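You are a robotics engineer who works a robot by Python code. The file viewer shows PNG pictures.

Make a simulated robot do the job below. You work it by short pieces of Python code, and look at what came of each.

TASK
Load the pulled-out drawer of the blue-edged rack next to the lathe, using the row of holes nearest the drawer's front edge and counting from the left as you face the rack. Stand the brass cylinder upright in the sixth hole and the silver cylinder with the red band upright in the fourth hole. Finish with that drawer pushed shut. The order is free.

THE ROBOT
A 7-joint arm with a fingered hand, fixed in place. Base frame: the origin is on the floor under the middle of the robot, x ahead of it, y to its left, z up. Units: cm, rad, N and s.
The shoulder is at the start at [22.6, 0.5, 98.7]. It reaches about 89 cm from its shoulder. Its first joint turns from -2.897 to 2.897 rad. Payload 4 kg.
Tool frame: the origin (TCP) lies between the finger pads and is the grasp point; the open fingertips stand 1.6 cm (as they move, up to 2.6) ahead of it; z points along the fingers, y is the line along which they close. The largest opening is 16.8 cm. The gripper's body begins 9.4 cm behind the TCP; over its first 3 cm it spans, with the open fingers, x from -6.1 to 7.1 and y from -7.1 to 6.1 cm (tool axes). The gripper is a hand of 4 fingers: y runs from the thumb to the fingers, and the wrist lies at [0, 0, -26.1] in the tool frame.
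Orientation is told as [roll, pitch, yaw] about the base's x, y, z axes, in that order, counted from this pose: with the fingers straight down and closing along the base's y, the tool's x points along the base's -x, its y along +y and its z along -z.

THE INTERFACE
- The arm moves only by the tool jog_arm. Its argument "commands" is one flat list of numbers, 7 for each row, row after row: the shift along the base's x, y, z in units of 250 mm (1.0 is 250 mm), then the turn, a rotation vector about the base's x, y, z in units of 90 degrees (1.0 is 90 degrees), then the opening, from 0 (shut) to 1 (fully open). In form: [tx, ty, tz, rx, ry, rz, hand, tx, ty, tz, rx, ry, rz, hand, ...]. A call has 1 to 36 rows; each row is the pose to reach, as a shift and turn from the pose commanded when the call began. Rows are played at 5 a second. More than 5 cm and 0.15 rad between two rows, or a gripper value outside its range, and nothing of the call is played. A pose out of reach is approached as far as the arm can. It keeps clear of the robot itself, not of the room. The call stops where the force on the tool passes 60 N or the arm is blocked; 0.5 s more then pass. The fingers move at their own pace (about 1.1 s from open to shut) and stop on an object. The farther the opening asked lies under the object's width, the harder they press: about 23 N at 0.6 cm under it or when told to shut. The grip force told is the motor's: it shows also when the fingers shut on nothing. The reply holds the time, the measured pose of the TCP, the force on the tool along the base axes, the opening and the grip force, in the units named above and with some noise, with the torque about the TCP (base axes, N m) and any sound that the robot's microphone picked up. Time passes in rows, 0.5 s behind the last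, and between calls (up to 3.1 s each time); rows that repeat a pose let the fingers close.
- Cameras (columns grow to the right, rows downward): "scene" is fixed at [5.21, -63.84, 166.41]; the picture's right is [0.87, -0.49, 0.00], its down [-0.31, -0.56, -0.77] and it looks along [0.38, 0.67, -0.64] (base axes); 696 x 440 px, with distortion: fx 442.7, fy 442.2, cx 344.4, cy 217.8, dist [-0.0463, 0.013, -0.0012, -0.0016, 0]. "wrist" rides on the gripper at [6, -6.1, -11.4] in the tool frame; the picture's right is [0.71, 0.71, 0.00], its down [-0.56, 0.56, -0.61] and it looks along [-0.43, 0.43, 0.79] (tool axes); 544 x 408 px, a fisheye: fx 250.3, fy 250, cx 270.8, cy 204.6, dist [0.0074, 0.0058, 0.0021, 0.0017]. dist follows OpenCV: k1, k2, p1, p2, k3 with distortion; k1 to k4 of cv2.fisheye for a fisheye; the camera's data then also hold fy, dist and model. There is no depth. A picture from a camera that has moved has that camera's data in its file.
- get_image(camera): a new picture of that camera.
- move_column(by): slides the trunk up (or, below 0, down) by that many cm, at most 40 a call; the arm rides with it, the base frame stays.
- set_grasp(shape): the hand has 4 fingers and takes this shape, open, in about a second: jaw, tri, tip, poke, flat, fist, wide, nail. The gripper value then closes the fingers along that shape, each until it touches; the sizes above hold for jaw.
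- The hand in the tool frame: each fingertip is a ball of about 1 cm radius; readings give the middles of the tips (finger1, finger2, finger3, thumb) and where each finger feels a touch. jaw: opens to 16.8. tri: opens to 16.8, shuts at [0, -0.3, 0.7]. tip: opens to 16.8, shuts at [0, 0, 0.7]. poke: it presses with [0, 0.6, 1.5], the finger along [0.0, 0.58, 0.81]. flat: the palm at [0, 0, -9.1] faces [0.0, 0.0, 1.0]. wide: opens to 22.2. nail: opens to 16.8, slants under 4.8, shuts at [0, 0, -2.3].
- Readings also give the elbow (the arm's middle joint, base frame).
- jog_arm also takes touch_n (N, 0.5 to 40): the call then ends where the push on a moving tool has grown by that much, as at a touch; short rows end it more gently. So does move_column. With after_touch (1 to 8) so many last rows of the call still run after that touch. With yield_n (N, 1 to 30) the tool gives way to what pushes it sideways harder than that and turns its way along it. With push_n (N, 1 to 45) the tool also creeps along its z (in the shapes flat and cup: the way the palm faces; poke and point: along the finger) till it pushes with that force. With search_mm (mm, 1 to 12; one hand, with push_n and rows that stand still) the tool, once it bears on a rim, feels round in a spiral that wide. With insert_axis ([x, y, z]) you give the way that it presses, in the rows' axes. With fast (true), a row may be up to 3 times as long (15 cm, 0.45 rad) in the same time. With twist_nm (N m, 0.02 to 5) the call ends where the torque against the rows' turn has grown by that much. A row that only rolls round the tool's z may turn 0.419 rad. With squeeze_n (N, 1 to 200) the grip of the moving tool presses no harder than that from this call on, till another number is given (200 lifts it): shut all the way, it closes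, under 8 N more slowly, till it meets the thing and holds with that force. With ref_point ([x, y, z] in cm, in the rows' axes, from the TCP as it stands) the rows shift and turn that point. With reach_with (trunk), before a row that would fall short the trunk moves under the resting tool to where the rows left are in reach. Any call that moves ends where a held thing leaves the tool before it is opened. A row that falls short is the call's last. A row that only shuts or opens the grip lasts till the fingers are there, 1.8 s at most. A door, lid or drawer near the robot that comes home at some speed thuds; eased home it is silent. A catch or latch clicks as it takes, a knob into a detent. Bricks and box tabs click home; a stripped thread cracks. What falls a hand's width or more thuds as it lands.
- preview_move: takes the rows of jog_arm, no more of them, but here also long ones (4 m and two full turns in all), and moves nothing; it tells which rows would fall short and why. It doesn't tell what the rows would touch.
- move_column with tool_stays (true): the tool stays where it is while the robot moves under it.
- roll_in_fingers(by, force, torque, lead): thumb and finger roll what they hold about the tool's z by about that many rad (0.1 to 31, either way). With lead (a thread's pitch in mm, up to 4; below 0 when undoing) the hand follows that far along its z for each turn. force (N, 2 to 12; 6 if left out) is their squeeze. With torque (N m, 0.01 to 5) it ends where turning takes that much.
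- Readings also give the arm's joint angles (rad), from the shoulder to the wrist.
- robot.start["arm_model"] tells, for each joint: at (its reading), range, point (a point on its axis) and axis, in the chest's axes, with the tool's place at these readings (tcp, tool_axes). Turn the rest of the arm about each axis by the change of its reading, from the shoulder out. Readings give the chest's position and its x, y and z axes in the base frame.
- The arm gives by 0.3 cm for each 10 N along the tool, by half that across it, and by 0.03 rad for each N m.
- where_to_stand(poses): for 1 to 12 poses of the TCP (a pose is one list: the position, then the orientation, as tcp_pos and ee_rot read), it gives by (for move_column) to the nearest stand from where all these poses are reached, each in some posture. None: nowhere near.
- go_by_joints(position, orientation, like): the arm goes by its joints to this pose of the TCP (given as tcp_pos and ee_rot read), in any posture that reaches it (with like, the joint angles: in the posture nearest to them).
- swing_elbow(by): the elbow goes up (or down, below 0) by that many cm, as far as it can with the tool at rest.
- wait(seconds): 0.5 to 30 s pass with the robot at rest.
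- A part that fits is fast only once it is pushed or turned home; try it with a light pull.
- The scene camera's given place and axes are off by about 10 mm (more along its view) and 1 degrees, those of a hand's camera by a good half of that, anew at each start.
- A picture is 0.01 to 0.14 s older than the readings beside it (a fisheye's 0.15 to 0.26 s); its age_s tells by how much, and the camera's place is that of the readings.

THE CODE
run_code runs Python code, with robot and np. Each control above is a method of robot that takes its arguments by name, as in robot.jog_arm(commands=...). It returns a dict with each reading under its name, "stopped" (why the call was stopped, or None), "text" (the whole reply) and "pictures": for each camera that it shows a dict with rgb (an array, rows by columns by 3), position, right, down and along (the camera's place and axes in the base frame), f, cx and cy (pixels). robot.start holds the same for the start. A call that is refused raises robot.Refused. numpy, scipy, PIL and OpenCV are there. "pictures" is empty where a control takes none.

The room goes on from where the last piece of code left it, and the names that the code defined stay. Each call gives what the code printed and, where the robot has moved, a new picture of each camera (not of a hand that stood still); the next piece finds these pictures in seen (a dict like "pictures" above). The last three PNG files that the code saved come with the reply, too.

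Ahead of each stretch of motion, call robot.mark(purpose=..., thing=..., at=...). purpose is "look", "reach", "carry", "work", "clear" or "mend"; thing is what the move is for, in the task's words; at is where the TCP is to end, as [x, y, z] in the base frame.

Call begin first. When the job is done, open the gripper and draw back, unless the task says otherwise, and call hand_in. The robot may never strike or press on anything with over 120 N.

Request:
begin()

```text
The code runs in /workdir/runs/start0.
time_s: 0.0
tcp_pos: [44.55, 14.24, 122.44]
ee_rot: [0.0, -0.001, 0.0]
contact_force: [0.1, 0.7, -0.1]
torque: [-0.01, 0.0, 0.01]
gripper_width: 16.79
grip_force: 0.1
shape: jaw
fingertips: [[9.31, 0.04, 0.73], [-0.04, 9.3, 0.62], [-9.18, 0.03, 0.69], [-0.08, -9.42, 0.74]]
joint angles: [-0.03, -0.534, -0.079, 1.21, 0.0, 2.011, -1.007]
elbow: [23.77, 1.2, 133.18]
trunk travel left (down, up): [-55.1, 3.9]
chest position: [-0.04, -0.03, 106.64]
chest axes: [[1.0, -0.0004, 0.0], [0.0004, 1.0, -0.0001], [0.0, 0.0001, 1.0]]
at 0 s; pictures: scene, wrist
```

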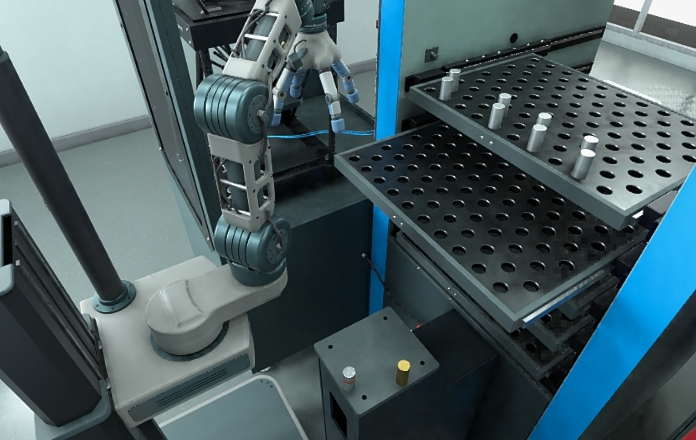

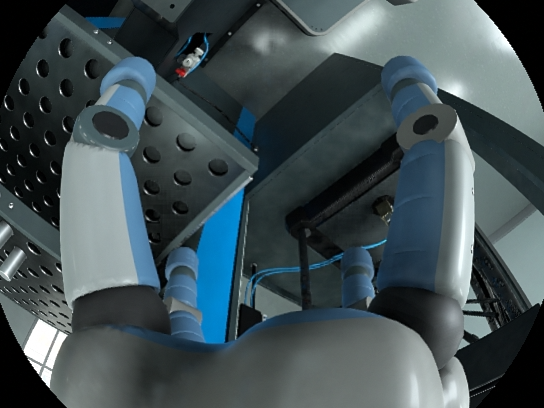

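```python
import json, cv2
from PIL import Image
s=robot.start
print(s.keys())
for k,v in s.items():
    if k not in('pictures','text'): print(k,v)
for c,p in s['pictures'].items():
    print(c,{k:v for k,v in p.items() if k!='rgb'})
sc=s['pictures']['scene']['rgb']
def save(img,name,box=None,scale=3):
    if box is not None:
        x0,y0,x1,y1=box; img=img[y0:y1,x0:x1]
    im=cv2.resize(np.ascontiguousarray(img),None,fx=scale,fy=scale,interpolation=cv2.INTER_CUBIC)
    Image.fromarray(im).save(name)
save(sc,'a.png',None,2.2)
save(sc,'b.png',(320,100,660,350),4)
save(sc,'c.png',(300,290,460,440),6)
```

```text
dict_keys(['stopped', 'text', 'time_s', 'tcp_pos', 'ee_rot', 'contact_force', 'torque', 'gripper_width', 'grip_force', 'shape', 'fingertips', 'joint angles', 'elbow', 'trunk travel left (down, up)', 'chest position', 'chest axes', 'pictures', 'arm_model'])
stopped None
time_s 0.0
tcp_pos [44.55, 14.24, 122.44]
ee_rot [0.0, -0.001, 0.0]
contact_force [0.1, 0.7, -0.1]
torque [-0.01, 0.0, 0.01]
gripper_width 16.79
grip_force 0.1
shape jaw
fingertips [[9.31, 0.04, 0.73], [-0.04, 9.3, 0.62], [-9.18, 0.03, 0.69], [-0.08, -9.42, 0.74]]
joint angles [-0.03, -0.534, -0.079, 1.21, 0.0, 2.011, -1.007]
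elbow [23.77, 1.2, 133.18]
trunk travel left (down, up) [-55.1, 3.9]
chest position [-0.04, -0.03, 106.64]
chest axes [[1.0, -0.0004, 0.0], [0.0004, 1.0, -0.0001], [0.0, 0.0001, 1.0]]
arm_model {'at': [-0.02967, -0.53372, -0.07871, 1.21004, 0.0, 2.00992, -1.00688], 'range': [[-2.86234, 2.86234], [-2.35619, 2.35619], [-1.46608, 2.05949], [0.03491, 2.56563], [-1.46608, 1.46608], [-2.00713, 2.00713], [-3.00197, 3.00197]], 'point': [[6.0, -0.01, -15.97], [22.59, 0.48, -7.97], [22.59, 0.48, 0.01], [23.88, 1.29, 26.44], [38.76, 10.7, 38.69], [44.49, 14.31, 41.88], [44.5, 14.32, 34.88]], 'axis': [[0.0, 0.0001, -1.0], [0.0, 0.0001, -1.0], [-0.534, 0.8455, 0.0001], [-0.534, 0.8455, 0.0001], [0.3599, 0.2274, -0.9049], [-0.5341, 0.8454, 0.0], [0.0004, 0.0003, -1.0]], 'slides': [False, False, False, False, False, False, False], 'tcp': [44.51, 14.32, 15.8], 'tool_axes': [[-1.0, 0.0005, -0.0004], [0.0005, 1.0, 0.0003], [0.0004, 0.0003, -1.0]]}
scene {'position': array([  5.21, -63.84, 166.41]), 'right': array([ 0.8702, -0.4927,  0.    ]), 'down': array([-0.3148, -0.5559, -0.7693]), 'along': array([ 0.3791,  0.6694, -0.6389]), 'f': 442.7, 'cx': 344.4, 'cy': 217.8, 'fy': 442.2, 'dist': array([-0.0463,  0.013 , -0.0012, -0.0016,  0.    ]), 'model': 'radial', 'age_s': 0.126}
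wrist {'position': array([ 38.41,   8.4 , 133.96]), 'right': array([-7.058e-01,  7.084e-01,  4.000e-04]), 'down': array([0.5588, 0.5564, 0.615 ]), 'along': array([ 0.4354,  0.4342, -0.7886]), 'f': 250.3, 'cx': 270.8, 'cy': 204.6, 'fy': 250.0, 'dist': array([0.0074, 0.0058, 0.0021, 0.0017]), 'model': 'fisheye', 'age_s': 0.238}
at 0 s; pictures: a.png, b.png, c.png
```

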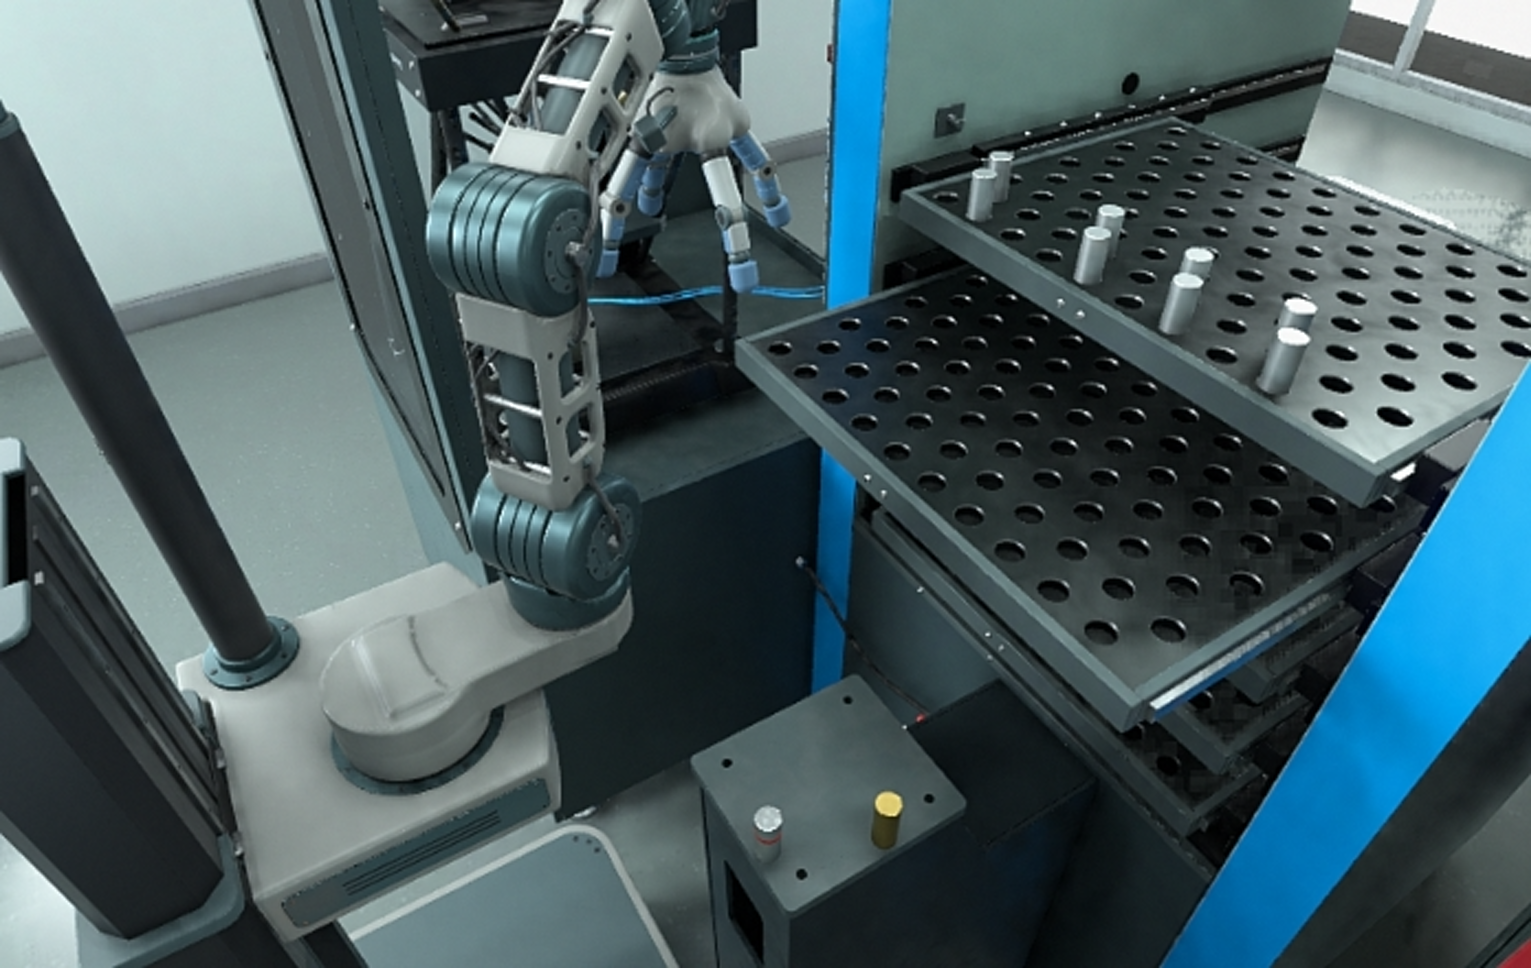

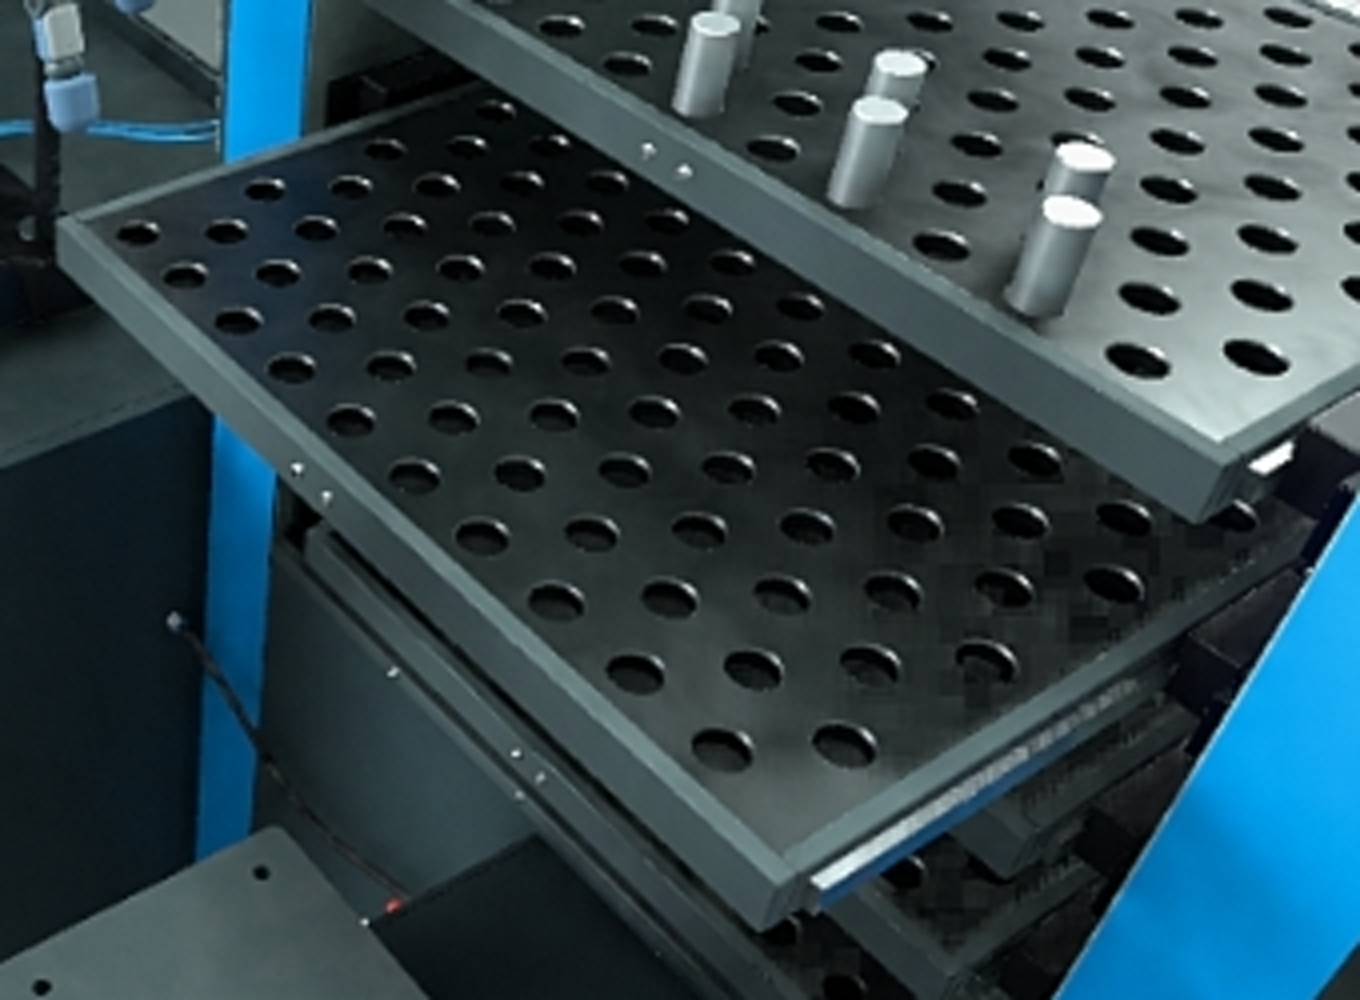

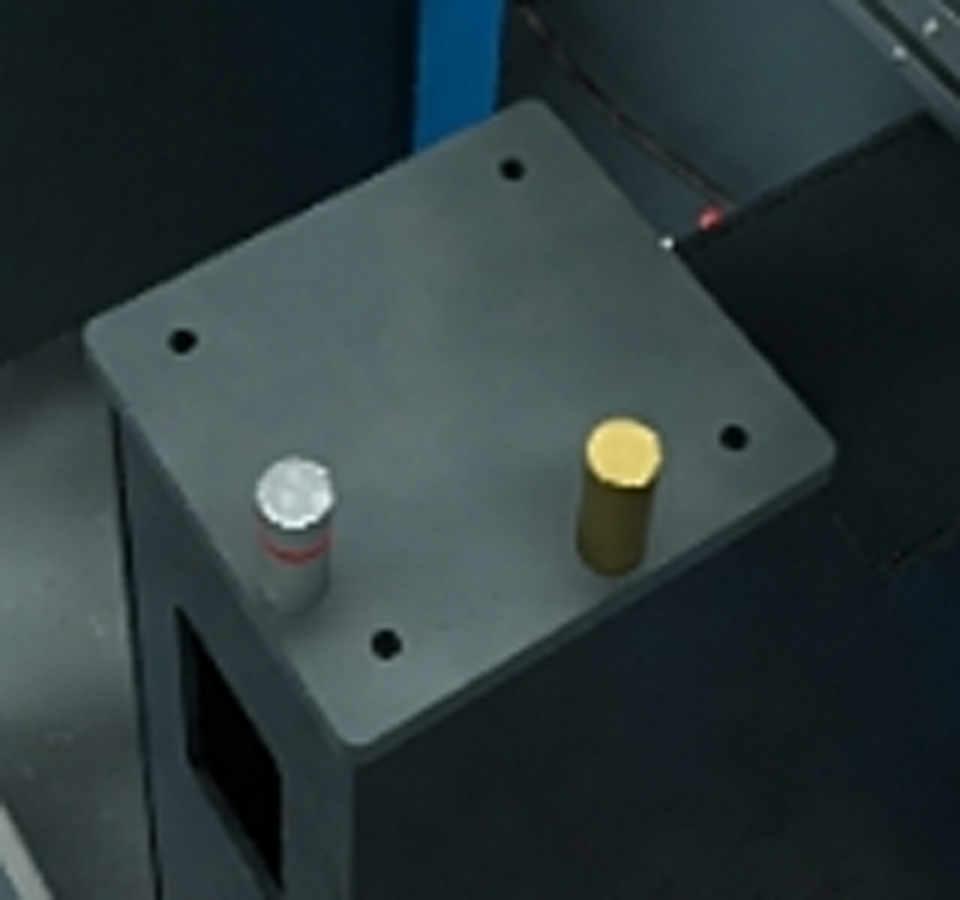

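```python
wr=s['pictures']['wrist']['rgb']
def gam(img,g=0.6): return (255*(img/255.)**g).astype(np.uint8)
save(gam(wr,0.75),'a.png',None,2.8)
save(gam(wr,0.7),'b.png',(0,0,280,260),5)
save(gam(sc,0.6),'c.png',(320,100,660,350),4)
print(s['text'])
```

```text
time_s: 0.0
tcp_pos: [44.55, 14.24, 122.44]
ee_rot: [0.0, -0.001, 0.0]
contact_force: [0.1, 0.7, -0.1]
torque: [-0.01, 0.0, 0.01]
gripper_width: 16.79
grip_force: 0.1
shape: jaw
fingertips: [[9.31, 0.04, 0.73], [-0.04, 9.3, 0.62], [-9.18, 0.03, 0.69], [-0.08, -9.42, 0.74]]
joint angles: [-0.03, -0.534, -0.079, 1.21, 0.0, 2.011, -1.007]
elbow: [23.77, 1.2, 133.18]
trunk travel left (down, up): [-55.1, 3.9]
chest position: [-0.04, -0.03, 106.64]
chest axes: [[1.0, -0.0004, 0.0], [0.0004, 1.0, -0.0001], [0.0, 0.0001, 1.0]]
at 0 s; pictures: a.png, b.png, c.png
```

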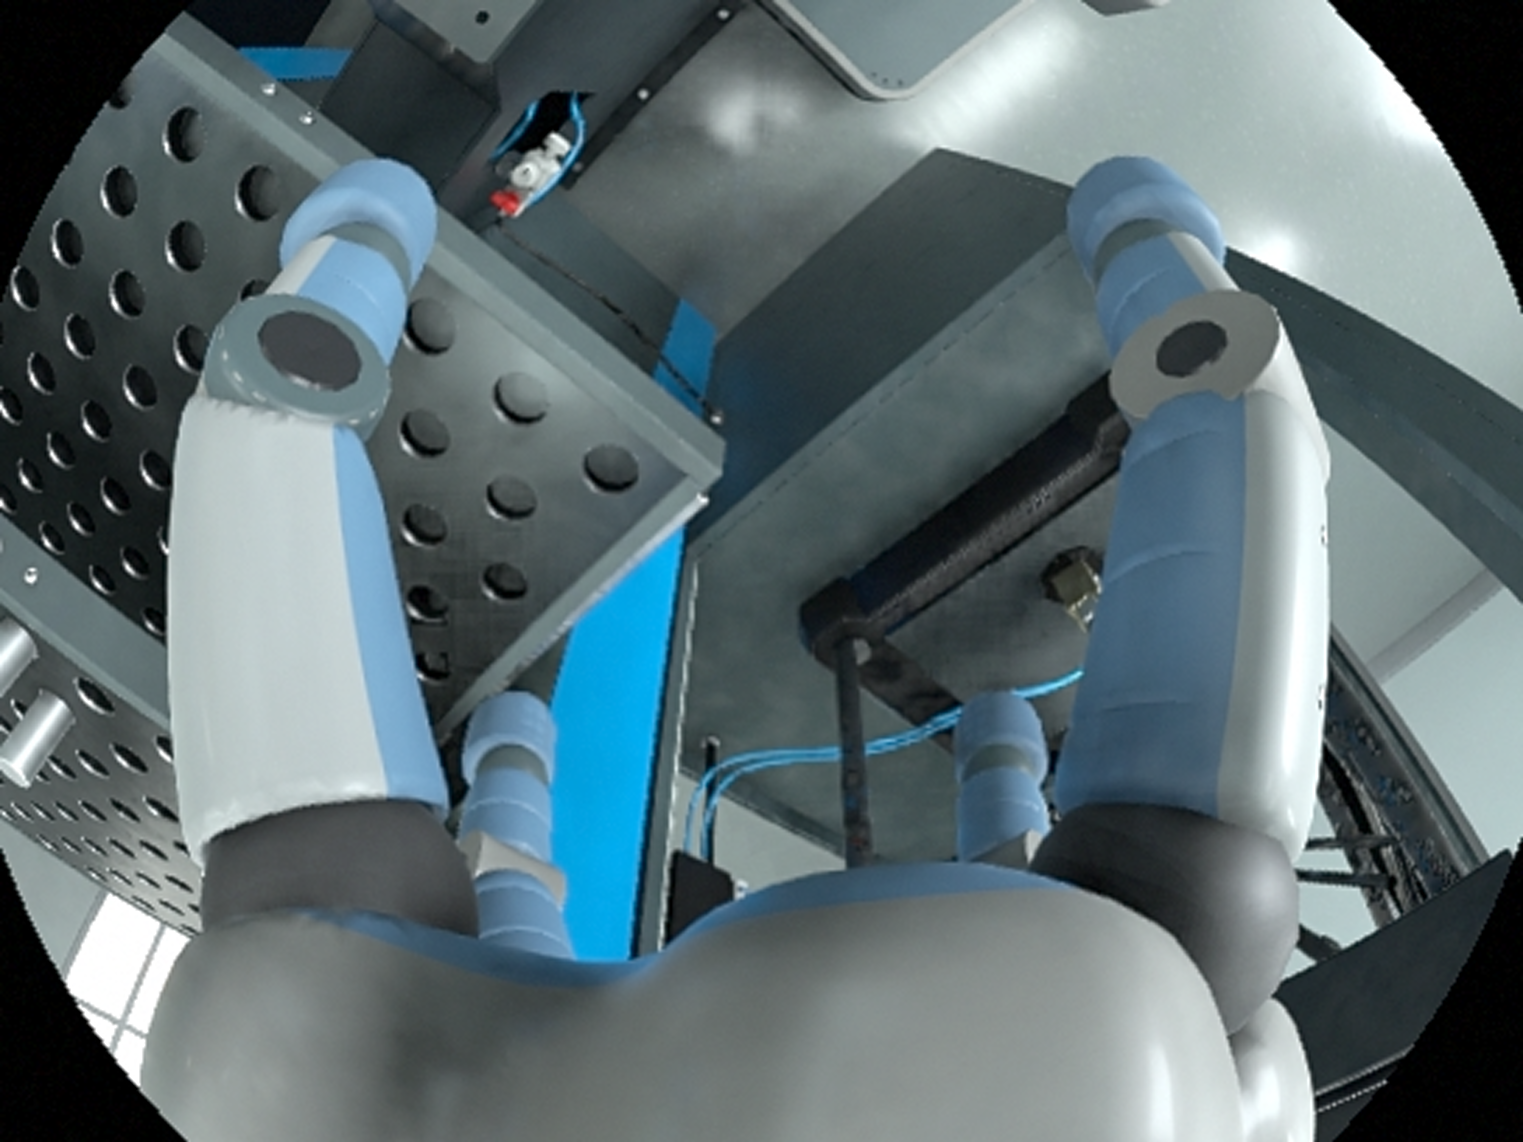

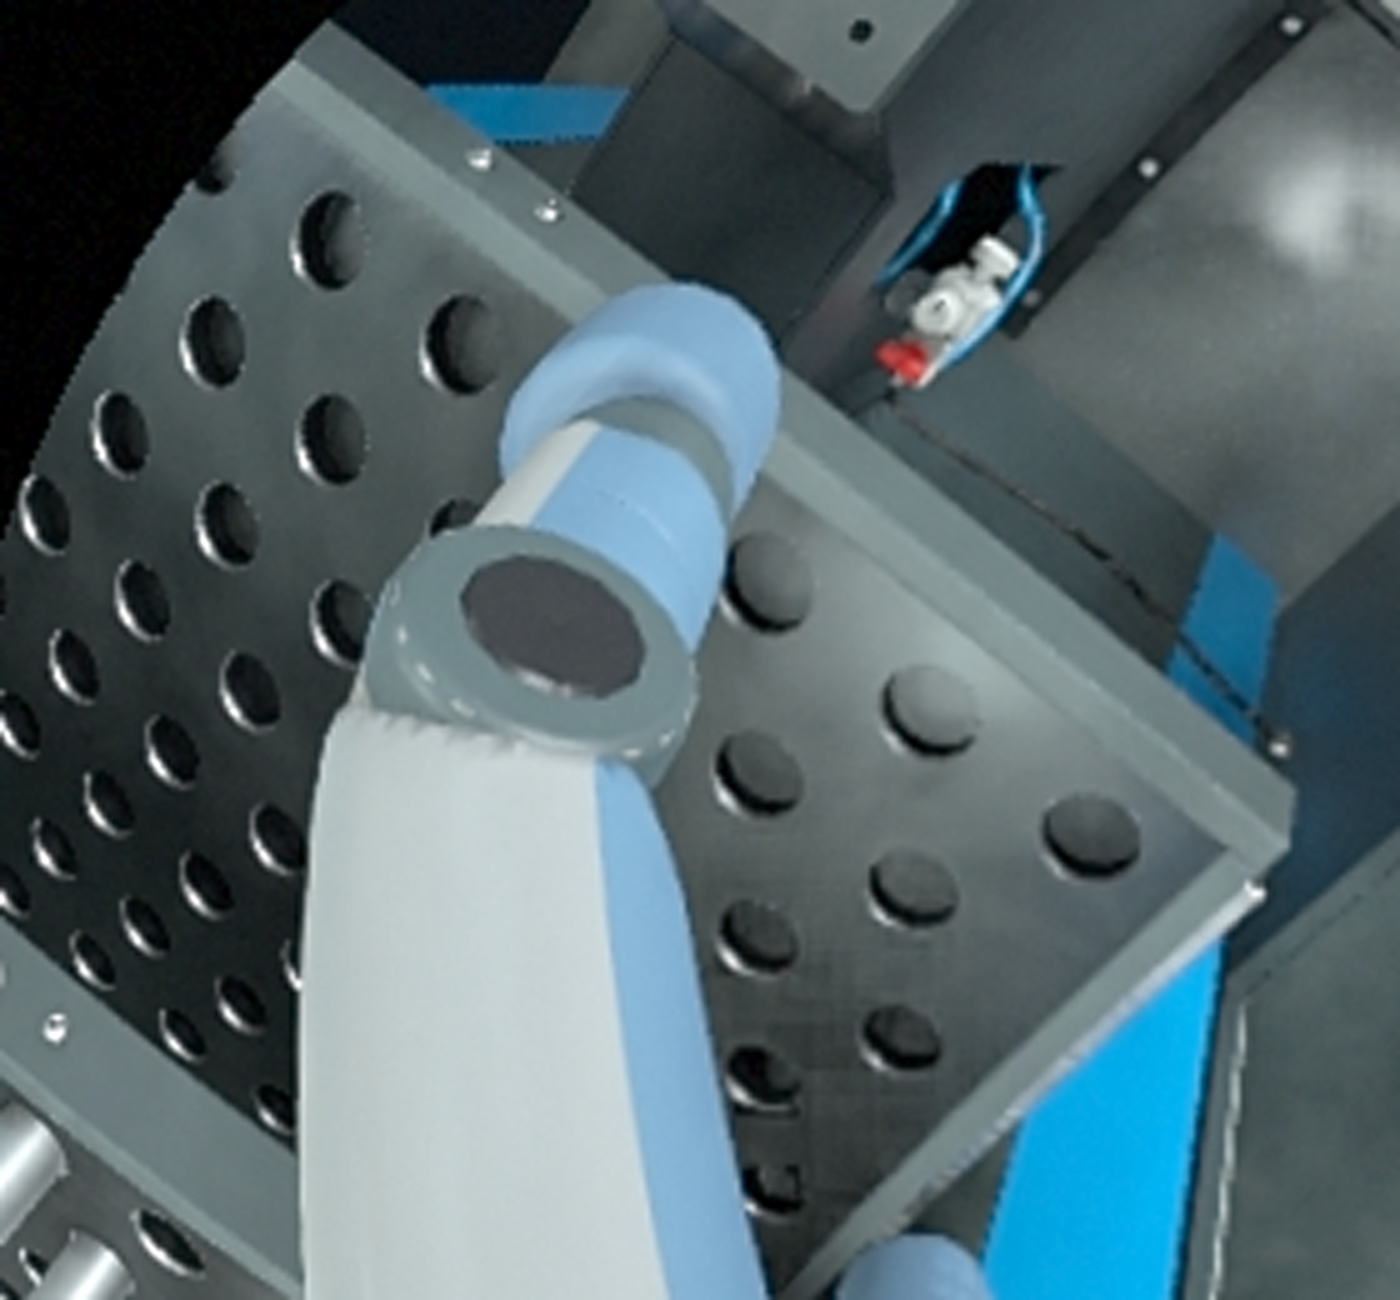

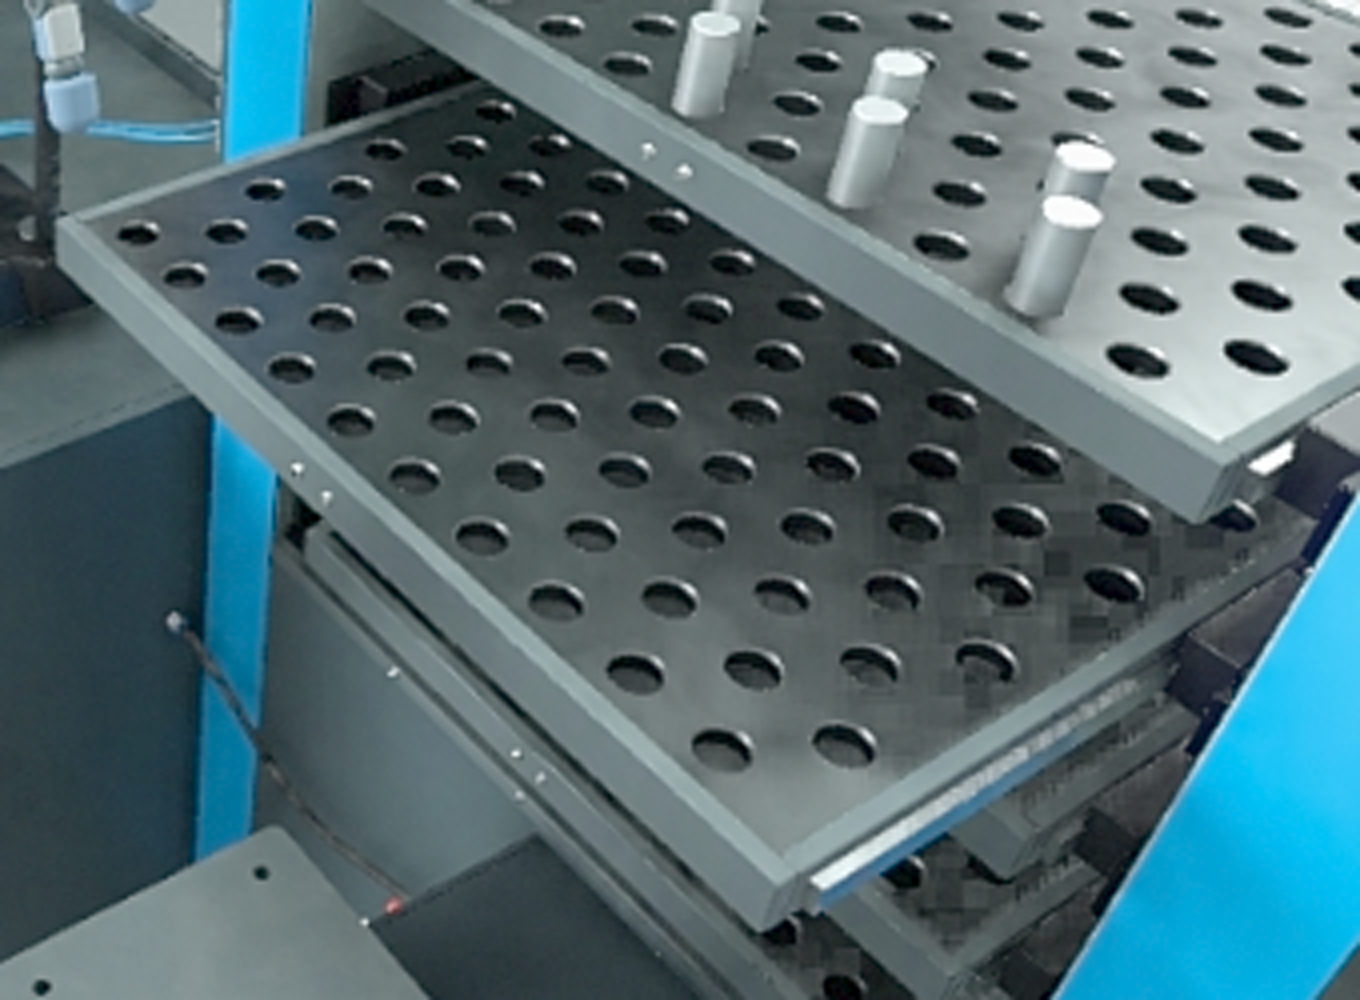

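```python
from scipy.spatial.transform import Rotation as Rot
from scipy.optimize import least_squares
def K(p): return np.array([[p['f'],0,p['cx']],[0,p['fy'],p['cy']],[0,0,1.]])
def Rm(p): return np.stack([p['right'],p['down'],p['along']],1)
def ray(p,uv):
    uv=np.array(uv,float).reshape(-1,1,2)
    if p['model']=='fisheye':
        xd=(uv[:,0,0]-p['cx'])/p['f']; yd=(uv[:,0,1]-p['cy'])/p['fy']
        td=np.hypot(xd,yd); th=td.copy(); k=p['dist']
        for _ in range(20):
            th=td/(1+k[0]*th**2+k[1]*th**4+k[2]*th**6+k[3]*th**8)
        d=np.stack([np.sin(th)*xd/np.maximum(td,1e-9),np.sin(th)*yd/np.maximum(td,1e-9),np.cos(th)],1)
    else:
        n=cv2.undistortPoints(uv,K(p),np.array(p['dist'])).reshape(-1,2)
        d=np.c_[n,np.ones(len(n))]
    d=d@Rm(p).T
    return d/np.linalg.norm(d,axis=1,keepdims=True)
def proj(p,X):
    X=np.array(X,float).reshape(-1,3)
    c=(X-p['position'])@Rm(p)
    if p['model']=='fisheye':
        r=np.hypot(c[:,0],c[:,1]); th=np.arctan2(r,c[:,2]); k=p['dist']
        td=th*(1+k[0]*th**2+k[1]*th**4+k[2]*th**6+k[3]*th**8)
        return np.c_[p['cx']+p['f']*td*c[:,0]/np.maximum(r,1e-9),p['cy']+p['fy']*td*c[:,1]/np.maximum(r,1e-9)]
    uv,_=cv2.projectPoints(c,np.zeros(3),np.zeros(3),K(p),np.array(p['dist']))
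    return uv.reshape(-1,2)
def tri(obs):
    A=np.zeros((3,3));b=np.zeros(3);L=[]
    for p,uv in obs:
        d=ray(p,uv)[0];M=np.eye(3)-np.outer(d,d);A+=M;b+=M@p['position'];L.append((M,p['position']))
    X=np.linalg.solve(A,b)
    return X,[float(np.linalg.norm(M@(X-o))) for M,o in L]
def onz(p,uv,z):
    d=ray(p,uv);t=(z-p['position'][2])/d[:,2]
    return p['position']+d*t[:,None]
def un(uv,off,sc_): return (np.array(uv,float)+0.5)/sc_-0.5+np.array(off)
S0=s['pictures']['scene'];W0=s['pictures']['wrist']
np.set_printoptions(precision=2,suppress=True,linewidth=150)
hs=un([(138,233),(185,275),(238,320),(292,369),(351,421),(415,476),(482,537),(556,602),(636,673),(722,750)],(320,100),4)
hw={0:(1091,836),1:(930,710),2:(768,582),4:(462,345),5:(330,240)}
for i,uv in hw.items():
    print(i+1,tri([(S0,hs[i]),(W0,un(uv,(0,0),5))]))
print('screws',tri([(S0,un((297,468),(320,100),4)),(W0,un((548,210),(0,0),5))]),tri([(S0,un((326,497),(320,100),4)),(W0,un((481,157),(0,0),5))]))
print('stand hole',tri([(S0,un((512,168),(300,290),6)),(W0,un((861,31),(0,0),5))]))
print('upper screw',tri([(S0,un((648,150),(320,100),4)),(W0,un((56,1027),(0,0),5))]))
print('cable end',tri([(S0,un((175,621),(320,100),4)),(W0,un((1280,746),(0,0),5))]))
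print('corner',tri([(S0,un((58,218),(320,100),4)),(W0,un((1289,842),(0,0),5))]))
# fingertips in scene
tcp=np.array(s['tcp_pos']); R0=np.diag([-1.,1,-1])
tips=np.array(s['fingertips'])@R0.T+tcp
print(proj(S0,tips)*2.2, proj(W0,tips)*2.8)
```

```text
1 (array([ 51.91,  13.7 , 109.96]), [0.1136979545095634, 0.11369795450954338])
2 (array([ 52.33,   9.15, 109.39]), [0.02387486161949207, 0.023874861619497114])
3 (array([ 52.79,   4.38, 108.83]), [0.12699871607232768, 0.12699871607230642])
5 (array([ 53.4 ,  -5.68, 108.07]), [0.230654139138192, 0.23065413913817598])
6 (array([ 53.66, -10.86, 107.8 ]), [0.339226396604755, 0.3392263966047773])
screws (array([ 49.94,  -6.02, 106.58]), [0.0900300337166356, 0.09003003371664872]) (array([ 50.  ,  -8.57, 106.4 ]), [0.12094535641056771, 0.12094535641056807])
stand hole (array([ 46.03, -11.52,  80.99]), [0.07808390285760791, 0.0780839028576139])
upper screw (array([ 71.16,  -6.06, 118.84]), [1.0312728842271641, 1.0312728842271672])
cable end (array([67.36, 30.81, 55.7 ]), [0.7162847756197432, 0.7162847756197811])
corner (array([ 48.47,  16.85, 110.46]), [0.3713616518347644, 0.37136165183474845])
[[627.33 284.39]
 [673.83 225.14]
 [794.19 240.99]
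 [762.79 303.36]] [[1107.65  243.77]
 [ 982.98  728.6 ]
 [ 523.56  724.86]
 [ 384.25  246.49]]
at 0 s; pictures: none, as the robot has not moved
```

```python
save(sc,'a.png',(255,60,375,150),10)
rowsS=[[(138,233),(185,275),(238,320),(292,369),(351,421),(415,476),(482,537),(556,602),(636,673),(722,750)],
[(226,232),(277,273),(332,318),(391,366),(452,418),(519,473),(591,535),(670,599),(753,669),(844,746)],
[(265,189),(315,229),(370,269),(427,315),(488,362),(554,415),(624,470),(699,530),(782,595),(870,665)],
[(351,187),(404,226),(461,267),(521,313),(586,360),(654,412),(728,467),(807,526),(893,592),(986,661)],
[(385,150),(437,185),(492,224),(552,266),(614,311),(682,358),(754,409),(832,465),(915,523),(1004,589)],
[(467,147),(522,183),(581,222),(643,264),(708,309),(779,356),(855,407),(933,462),(1021,520),(1114,584)],
[(496,112),(550,145),(608,182),(668,221),(732,262),(800,307),(875,354),(952,404),(1035,459),(1124,518)]]
gS={(r,c):un(uv,(320,100),4) for r,row in enumerate(rowsS) for c,uv in enumerate(row)}
gW={(0,0):(1091,836),(0,1):(930,710),(0,2):(768,582),(0,4):(462,345),(0,5):(330,240),(1,0):(913,888),(1,1):(759,773),(1,4):(331,440),(1,5):(213,342),
(2,0):(902,1038),(2,1):(758,936),(2,5):(227,524),(2,6):(120,433),(3,0):(763,1076),(3,4):(249,689),(3,5):(143,600),(3,6):(44,514),(4,5):(173,750),(4,6):(74,665),(5,4):(206,885),(5,5):(108,803),(6,4):(240,1004),(6,5):(145,926),(6,6):(55,849)}
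gW={k:un(v,(0,0),5) for k,v in gW.items()}
for k,v in gW.items(): print(k,onz(W0,v,108)[0],onz(S0,gS[k],108)[0])
```

```text
(0, 0) [ 53.15  14.12 108.  ] [ 53.39  16.35 108.  ]
(0, 1) [ 53.14   9.19 108.  ] [ 53.44  10.92 108.  ]
(0, 2) [ 53.11   4.28 108.  ] [ 53.64   5.41 108.  ]
(0, 4) [ 53.18  -5.61 108.  ] [ 53.75  -5.52 108.  ]
(0, 5) [ 53.16 -10.54 108.  ] [ 53.93 -10.91 108.  ]
(1, 0) [ 57.53  11.66 108.  ] [ 58.18  13.77 108.  ]
(1, 1) [ 57.53   6.73 108.  ] [ 58.36   8.4  108.  ]
(1, 4) [ 57.6   -8.13 108.  ] [ 58.65  -7.99 108.  ]
(1, 5) [ 57.57 -13.05 108.  ] [ 58.78 -13.39 108.  ]
(2, 0) [ 61.95  14.1  108.  ] [ 63.17  16.9  108.  ]
(2, 1) [ 61.93   9.16 108.  ] [ 63.19  11.36 108.  ]
(2, 5) [ 61.97 -10.62 108.  ] [ 63.63 -10.5  108.  ]
(2, 6) [ 61.98 -15.55 108.  ] [ 63.72 -15.91 108.  ]
(3, 0) [ 66.4   11.67 108.  ] [ 68.13  14.4  108.  ]
(3, 4) [ 66.38  -8.21 108.  ] [ 68.56  -7.51 108.  ]
(3, 5) [ 66.41 -13.1  108.  ] [ 68.56 -12.99 108.  ]
(3, 6) [ 66.45 -18.1  108.  ] [ 68.66 -18.43 108.  ]
(4, 5) [ 70.79 -10.63 108.  ] [ 73.45 -10.04 108.  ]
(4, 6) [ 70.82 -15.62 108.  ] [ 73.54 -15.5  108.  ]
(5, 4) [ 75.26  -8.19 108.  ] [ 78.28  -7.17 108.  ]
(5, 5) [ 75.28 -13.16 108.  ] [ 78.43 -12.63 108.  ]
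(6, 4) [ 79.79  -5.8  108.  ] [ 83.23  -4.17 108.  ]
(6, 5) [ 79.72 -10.68 108.  ] [ 83.22  -9.7  108.  ]
(6, 6) [ 79.71 -15.63 108.  ] [ 83.41 -15.2  108.  ]
at 0 s; pictures: a.png
```

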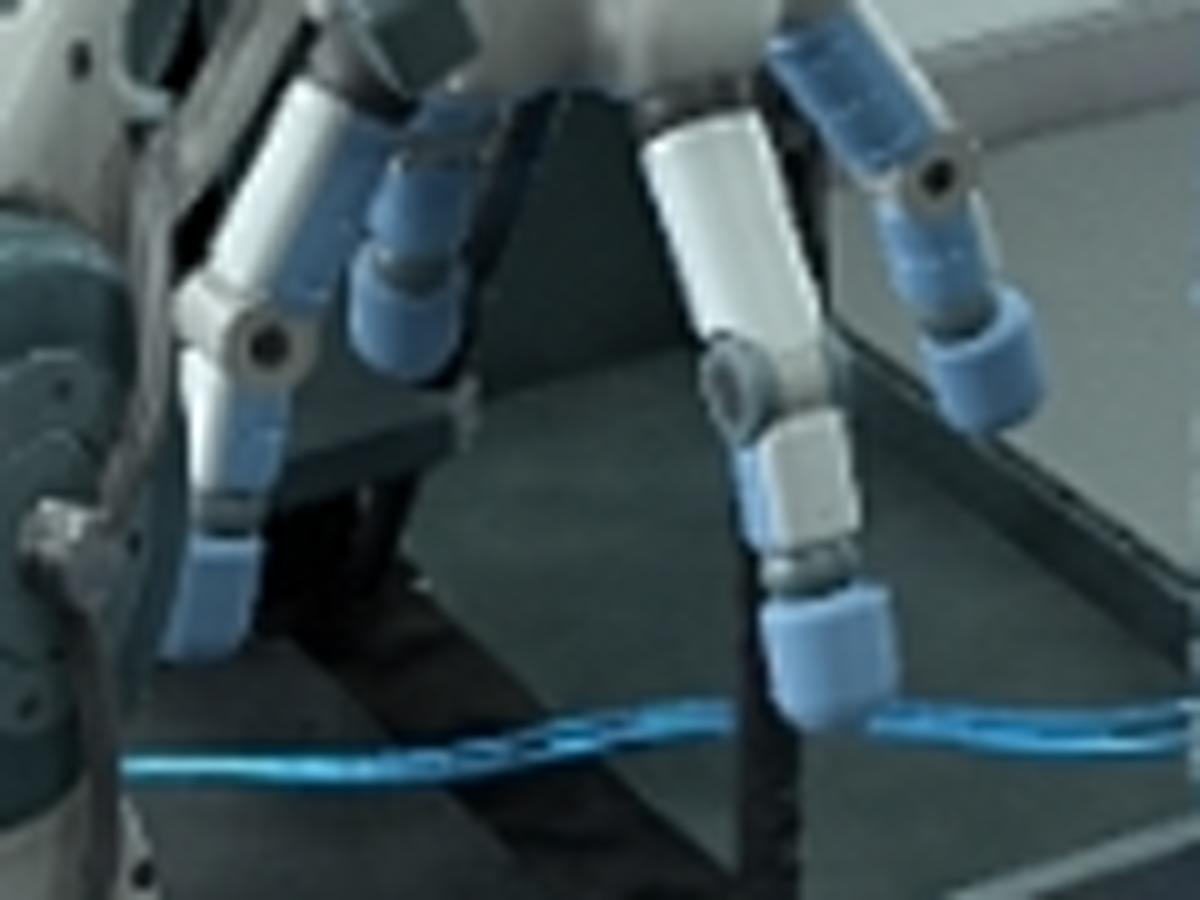

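```python
tipS=un([(210,615),(405,335),(990,385),(832,680)],(255,60),10)
def corr(p,d):
    q=dict(p);R=Rm(p);R2=R@Rot.from_rotvec(d[3:6]).as_matrix()
    q['position']=p['position']+R@d[:3];q['right'],q['down'],q['along']=R2.T
    return q
def grid(g,r,c):
    x0,y0,z0,yaw,a,b=g
    u=np.array([np.cos(yaw),np.sin(yaw),0]);v=np.array([np.sin(yaw),-np.cos(yaw),0])
    return np.array([x0,y0,z0])+u*b*r+v*a*(c+0.5*(r%2))
pairs={'scr1':(un((297,468),(320,100),4),un((548,210),(0,0),5)),'scr2':(un((326,497),(320,100),4),un((481,157),(0,0),5)),
'stand':(un((512,168),(300,290),6),un((861,31),(0,0),5)),'upscr':(un((648,150),(320,100),4),un((56,1027),(0,0),5)),'cable':(un((175,621),(320,100),4),un((1280,746),(0,0),5))}
pn=list(pairs)
def res(x):
    S=corr(S0,x[:6]);W=corr(W0,x[6:12]);g=x[12:18];r=[]
    r+=list(x[:3]/np.array([0.7,0.7,1.2]))+list(x[3:6]/0.012)+list(x[6:9]/0.4)+list(x[9:12]/0.007)
    r+=list(((proj(S,[grid(g,*k) for k in gS])-np.array(list(gS.values())))/0.4).ravel())
    r+=list(((proj(W,[grid(g,*k) for k in gW])-np.array(list(gW.values())))/0.5).ravel())
    r+=list(((proj(S,tips)-tipS)/1.5).ravel())
    for i,n in enumerate(pn):
        X=x[18+3*i:21+3*i]
        r+=list((proj(S,X)[0]-pairs[n][0])/0.5)+list((proj(W,X)[0]-pairs[n][1])/0.5)
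    return np.array(r)
x0=np.r_[np.zeros(12),55,15,104,0,5.7,5.1,np.concatenate([tri([(S0,pairs[n][0]),(W0,pairs[n][1])])[0] for n in pn])]
o=least_squares(res,x0);x=o.x
print(o.cost,len(o.fun));print(x[:3],np.degrees(x[3:6]),x[6:9],np.degrees(x[9:12]));print(x[12:18],np.degrees(x[15]));print(dict(zip(pn,x[18:].reshape(-1,3))))
C=np.linalg.inv(o.jac.T@o.jac);print(np.sqrt(np.diag(C)))
print(o.fun[:12]);print(o.fun[-28:])
```

```text
19.638798167883397 228
[0.25 0.26 0.88] [-1.03  0.68  1.3 ] [-0.13  0.28 -0.1 ] [0.1  0.45 0.01]
[ 54.63  14.87 105.59   0.     5.41   4.81] 0.16681447488436218
{'scr1': array([ 51.01,  -7.15, 104.16]), 'scr2': array([ 50.98,  -9.81, 104.13]), 'stand': array([ 46.56, -12.5 ,  77.99]), 'upscr': array([ 73.35,  -7.1 , 116.69]), 'cable': array([71.15, 33.92, 46.2 ])}
[0.45 0.28 0.96 0.   0.   0.   0.2  0.24 0.35 0.   0.   0.   0.33 0.42 0.41 0.   0.07 0.06 0.32 0.33 0.44 0.32 0.33 0.44 0.33 0.35 0.77 0.55 0.36
 0.31 0.76 0.85 1.45]
[ 0.36  0.37  0.74 -1.5   0.99  1.9  -0.33  0.7  -0.26  0.24  1.13  0.03]
[ 0.05 -0.56  1.02 -0.32 -0.91  0.46  0.33  0.05  0.1  -0.06  0.05 -0.04  0.22 -0.15  0.13 -0.1  -0.17  0.06 -0.14  0.08  0.06 -0.15  0.05 -0.09
  0.92 -0.32  0.86 -0.5 ]
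at 0 s; pictures: none, as the robot has not moved
```

```python
S1=corr(S0,x[:6]);W1=corr(W0,x[6:12]);G=x[12:18].copy()
save(gam(sc,0.6),'a.png',(330,350,420,400),14)
u6=lambda uv: un(uv,(300,290),6)
print('stand holes',onz(S1,u6([(512,168),(182,341),(386,644),(734,437)]),78))
print('stand corners',onz(S1,u6([(533,92),(78,333),(355,755),(842,455)]),78))
for n,t,b in[('brass',(624,453),(611,545)),('silver',(295,492),(292,585))]:
    B=onz(S1,u6(b),78)[0];print(n,B)
    for h in(5,6,7,8,9):print(h,onz(S1,u6(t),78+h)[0])
u4=lambda uv: un(uv,(320,100),4)
for z in (105.6,106,106.5):print(z,'drawer corners',onz(S1,u4([(58,218),(778,888)]),z),onz(W1,un((1289,842),(0,0),5),z))
u22=lambda uv: un(uv,(0,0),2.2)
for z in (117.5,118,118.5,119): print(z,onz(S1,u22([(903,192),(1380,475)]),z))
```

```text
stand holes [[ 46.58 -12.52  78.  ]
 [ 31.32 -12.6   78.  ]
 [ 31.39 -26.83  78.  ]
 [ 46.64 -26.75  78.  ]]
stand corners [[ 49.5   -9.82  78.  ]
 [ 28.11 -10.25  78.  ]
 [ 28.38 -29.6   78.  ]
 [ 49.55 -29.41  78.  ]]
brass [ 40.23 -27.87  78.  ]
5 [ 40.68 -27.35  83.  ]
6 [ 40.26 -27.79  84.  ]
7 [ 39.84 -28.22  85.  ]
8 [ 39.41 -28.66  86.  ]
9 [ 38.99 -29.1   87.  ]
silver [ 29.75 -23.26  78.  ]
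5 [ 30.22 -22.7   83.  ]
6 [ 29.93 -23.19  84.  ]
7 [ 29.63 -23.69  85.  ]
8 [ 29.33 -24.18  86.  ]
9 [ 29.04 -24.67  87.  ]
105.6 drawer corners [[ 51.3   18.86 105.6 ]
 [ 51.29 -40.39 105.6 ]] [[ 51.11  18.77 105.6 ]]
106 drawer corners [[ 50.99  18.32 106.  ]
 [ 50.98 -40.55 106.  ]] [[ 50.93  18.63 106.  ]]
106.5 drawer corners [[ 50.61  17.63 106.5 ]
 [ 50.6  -40.74 106.5 ]] [[ 50.72  18.45 106.5 ]]
117.5 [[ 74.48  19.73 117.5 ]
 [ 75.03 -39.91 117.5 ]]
118 [[ 73.77  18.87 118.  ]
 [ 74.31 -40.16 118.  ]]
118.5 [[ 73.05  18.   118.5 ]
 [ 73.59 -40.4  118.5 ]]
119 [[ 72.34  17.14 119.  ]
 [ 72.87 -40.65 119.  ]]
at 0 s; pictures: a.png
```

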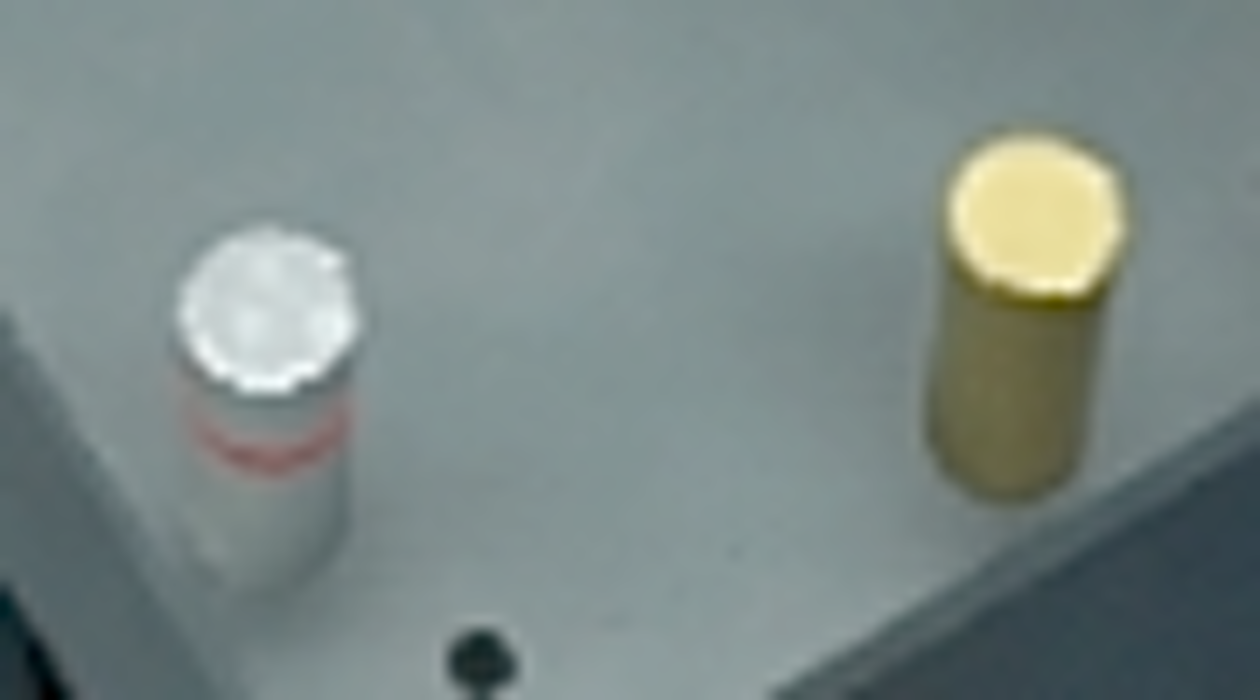

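```python
from scipy.interpolate import CubicSpline, PchipInterpolator
def Rof(rpy): return Rot.from_euler('xyz',rpy).as_matrix()@R0
cmd={'p':np.array(s['tcp_pos'],float),'R':Rof(s['ee_rot']),'g':1.0}
def path(wps,step=3.5,rstep=0.11,nmin=3,ease=True):
    """wps: list of (pos, rotvec from the present command, opening); a smooth path through them"""
    P=np.array([cmd['p']]+[w[0] for w in wps],float);V=np.array([np.zeros(3)]+[w[1] for w in wps],float);Gp=np.array([cmd['g']]+[w[2] for w in wps],float)
    d=np.maximum(np.maximum(np.linalg.norm(np.diff(P,axis=0),axis=1)/step,np.linalg.norm(np.diff(V,axis=0),axis=1)/rstep),1e-3)
    t=np.r_[0,np.cumsum(d)];f=PchipInterpolator(t,np.c_[P,V,Gp])
    n=max(nmin,int(np.ceil(t[-1]))+(3 if ease else 0))
    w=np.ones(n)
    if ease and n>=6: w[0]=0.35;w[1]=0.75;w[-1]=0.25;w[-2]=0.55;w[-3]=0.85
    Y=f(np.cumsum(w)/w.sum()*t[-1])
    return np.c_[(Y[:,:3]-cmd['p'])/25,Y[:,3:6]/(np.pi/2),np.clip(Y[:,6],0,1)]
log=[]
def show(r):
    for k in r:
        if k not in('pictures','text','chest axes','trunk travel left (down, up)','shape'): print(k,r[k])
def play(rows,**kw):
    rows=np.array(rows,float)
    r=robot.jog_arm(commands=[float(v) for v in rows.ravel()],**kw)
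    cmd['p']=cmd['p']+rows[-1,:3]*25;cmd['R']=Rot.from_rotvec(rows[-1,3:6]*np.pi/2).as_matrix()@cmd['R'];cmd['g']=rows[-1,6]
    log.append(r);print(r['text']);return r
Z=np.zeros(3)
for ps in ([[29.85,-23.2,82.5,0,0,0],[40.25,-27.85,82.5,0,0,0],[54.6,-1.4,110,0,0,0],[54.6,-12.2,114,0,0,0]],
           [[49,-10.8,105,0,-0.9,0],[73,-10.8,105,0,-0.9,0]]):
    try: print(robot.where_to_stand(poses=ps)['text'])
    except Exception as e: print(e)
rows=path([((42,-6,117),Z,0.7),((34,-20.5,104),Z,0.5),((29.85,-23.2,91),Z,0.45)])
print(len(rows));print(np.c_[rows[:,:3]*25+cmd['p'],rows[:,6]])
print(robot.preview_move(commands=[float(v) for v in rows.ravel()])['text'])
```

```text
by: 0.0
by: 0.0
20
[[ 44.54  13.04 122.34   0.98]
 [ 44.45  10.51 122.03   0.94]
 [ 44.21   7.23 121.44   0.89]
 [ 43.86   4.09 120.68   0.85]
 [ 43.41   1.08 119.78   0.8 ]
 [ 42.9   -1.79 118.76   0.76]
 [ 42.34  -4.5  117.66   0.72]
 [ 41.72  -7.07 116.49   0.68]
 [ 40.81  -9.69 115.04   0.65]
 [ 39.62 -12.31 113.31   0.61]
 [ 38.27 -14.8  111.35   0.58]
 [ 36.86 -17.03 109.21   0.55]
 [ 35.49 -18.89 106.94   0.52]
 [ 34.27 -20.25 104.59   0.5 ]
 [ 33.22 -21.19 102.11   0.49]
 [ 32.24 -22.03  99.35   0.47]
 [ 31.3  -22.7   96.35   0.46]
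 [ 30.54 -23.07  93.64   0.45]
 [ 30.06 -23.19  91.83   0.45]
 [ 29.85 -23.2   91.     0.45]]
every row is in reach
fingertips at the last pose, as now bent (base frame): [[20.5, -23.1, 90.3], [29.8, -13.8, 90.4], [39.1, -23.1, 90.4], [29.8, -32.4, 90.4]]
at 0 s; pictures: scene, wrist
```

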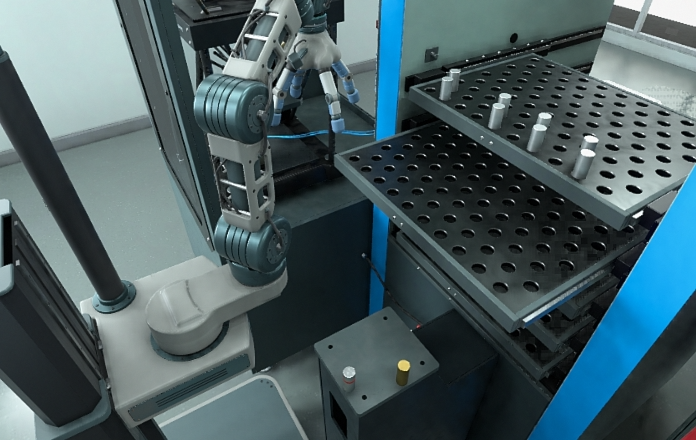

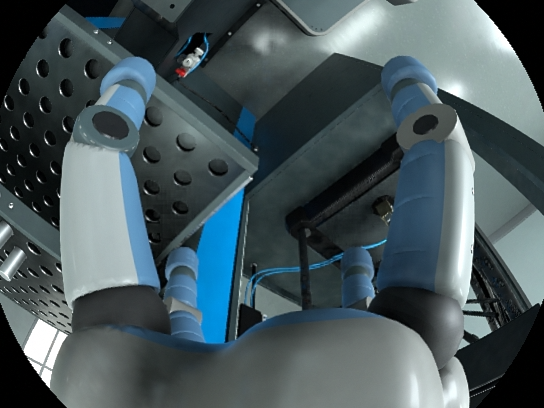

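```python
robot.mark(purpose="reach",thing="silver cylinder with the red band",at=[29.85,-23.2,82.5])
r=play(rows)
```

```text
time_s: 4.5
tcp_pos: [29.65, -23.16, 91.08]
ee_rot: [0.0, -0.001, 0.002]
contact_force: [-0.8, -0.2, 0.6]
torque: [-0.02, -0.06, 0.02]
gripper_width: 7.58
grip_force: 0.0
shape: jaw
fingertips: [[4.67, 0.01, 0.76], [0.03, 4.78, 0.71], [-4.74, 0.03, 0.69], [0.02, -4.78, 0.65]]
joint angles: [1.278, -0.92, -0.286, 2.557, 0.002, 0.873, -1.93]
elbow: [7.09, -14.6, 132.81]
joints allow a turn about the tool's z of: [4.887, -1.047]
trunk travel left (down, up): [-55.1, 3.9]
chest position: [-0.08, -0.01, 106.74]
chest axes: [[1.0, 0.0, 0.0004], [0.0, 1.0, 0.0006], [-0.0004, -0.0006, 1.0]]
at 4 s; pictures: scene, wrist
```

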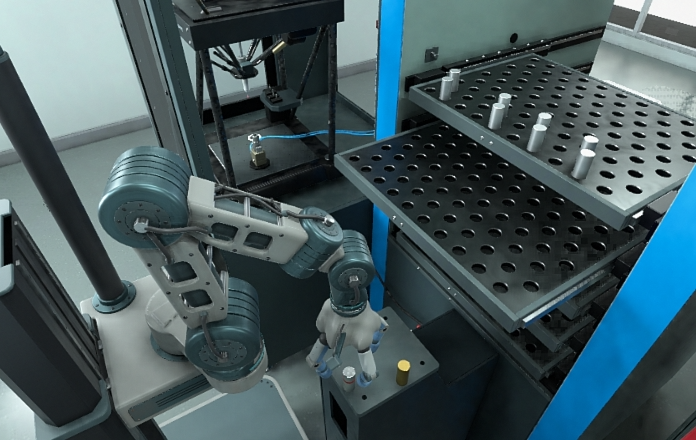

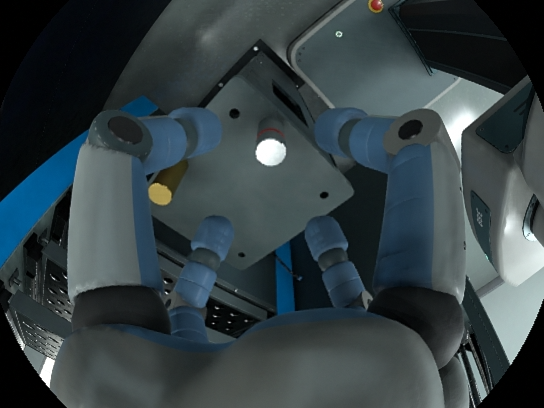

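```python
Wb=seen['wrist'];Sb=seen['scene'];rb=r
print({k:v for k,v in Wb.items() if k!='rgb'})
save(gam(Wb['rgb'],0.8),'a.png',(130,80,370,280),6)
save(gam(Sb['rgb'],0.8),'b.png',(295,300,425,410),10)
save(gam(Wb['rgb'],0.8),'c.png',(240,105,305,175),16)
```

```text
{'position': array([ 23.55, -29.16, 102.45]), 'right': array([-0.71,  0.71,  0.  ]), 'down': array([0.56, 0.56, 0.61]), 'along': array([ 0.43,  0.43, -0.79]), 'f': 250.3, 'cx': 270.8, 'cy': 204.6, 'fy': 250.0, 'dist': array([0.01, 0.01, 0.  , 0.  ]), 'model': 'fisheye', 'age_s': 0.249}
at 4 s; pictures: a.png, b.png, c.png
```

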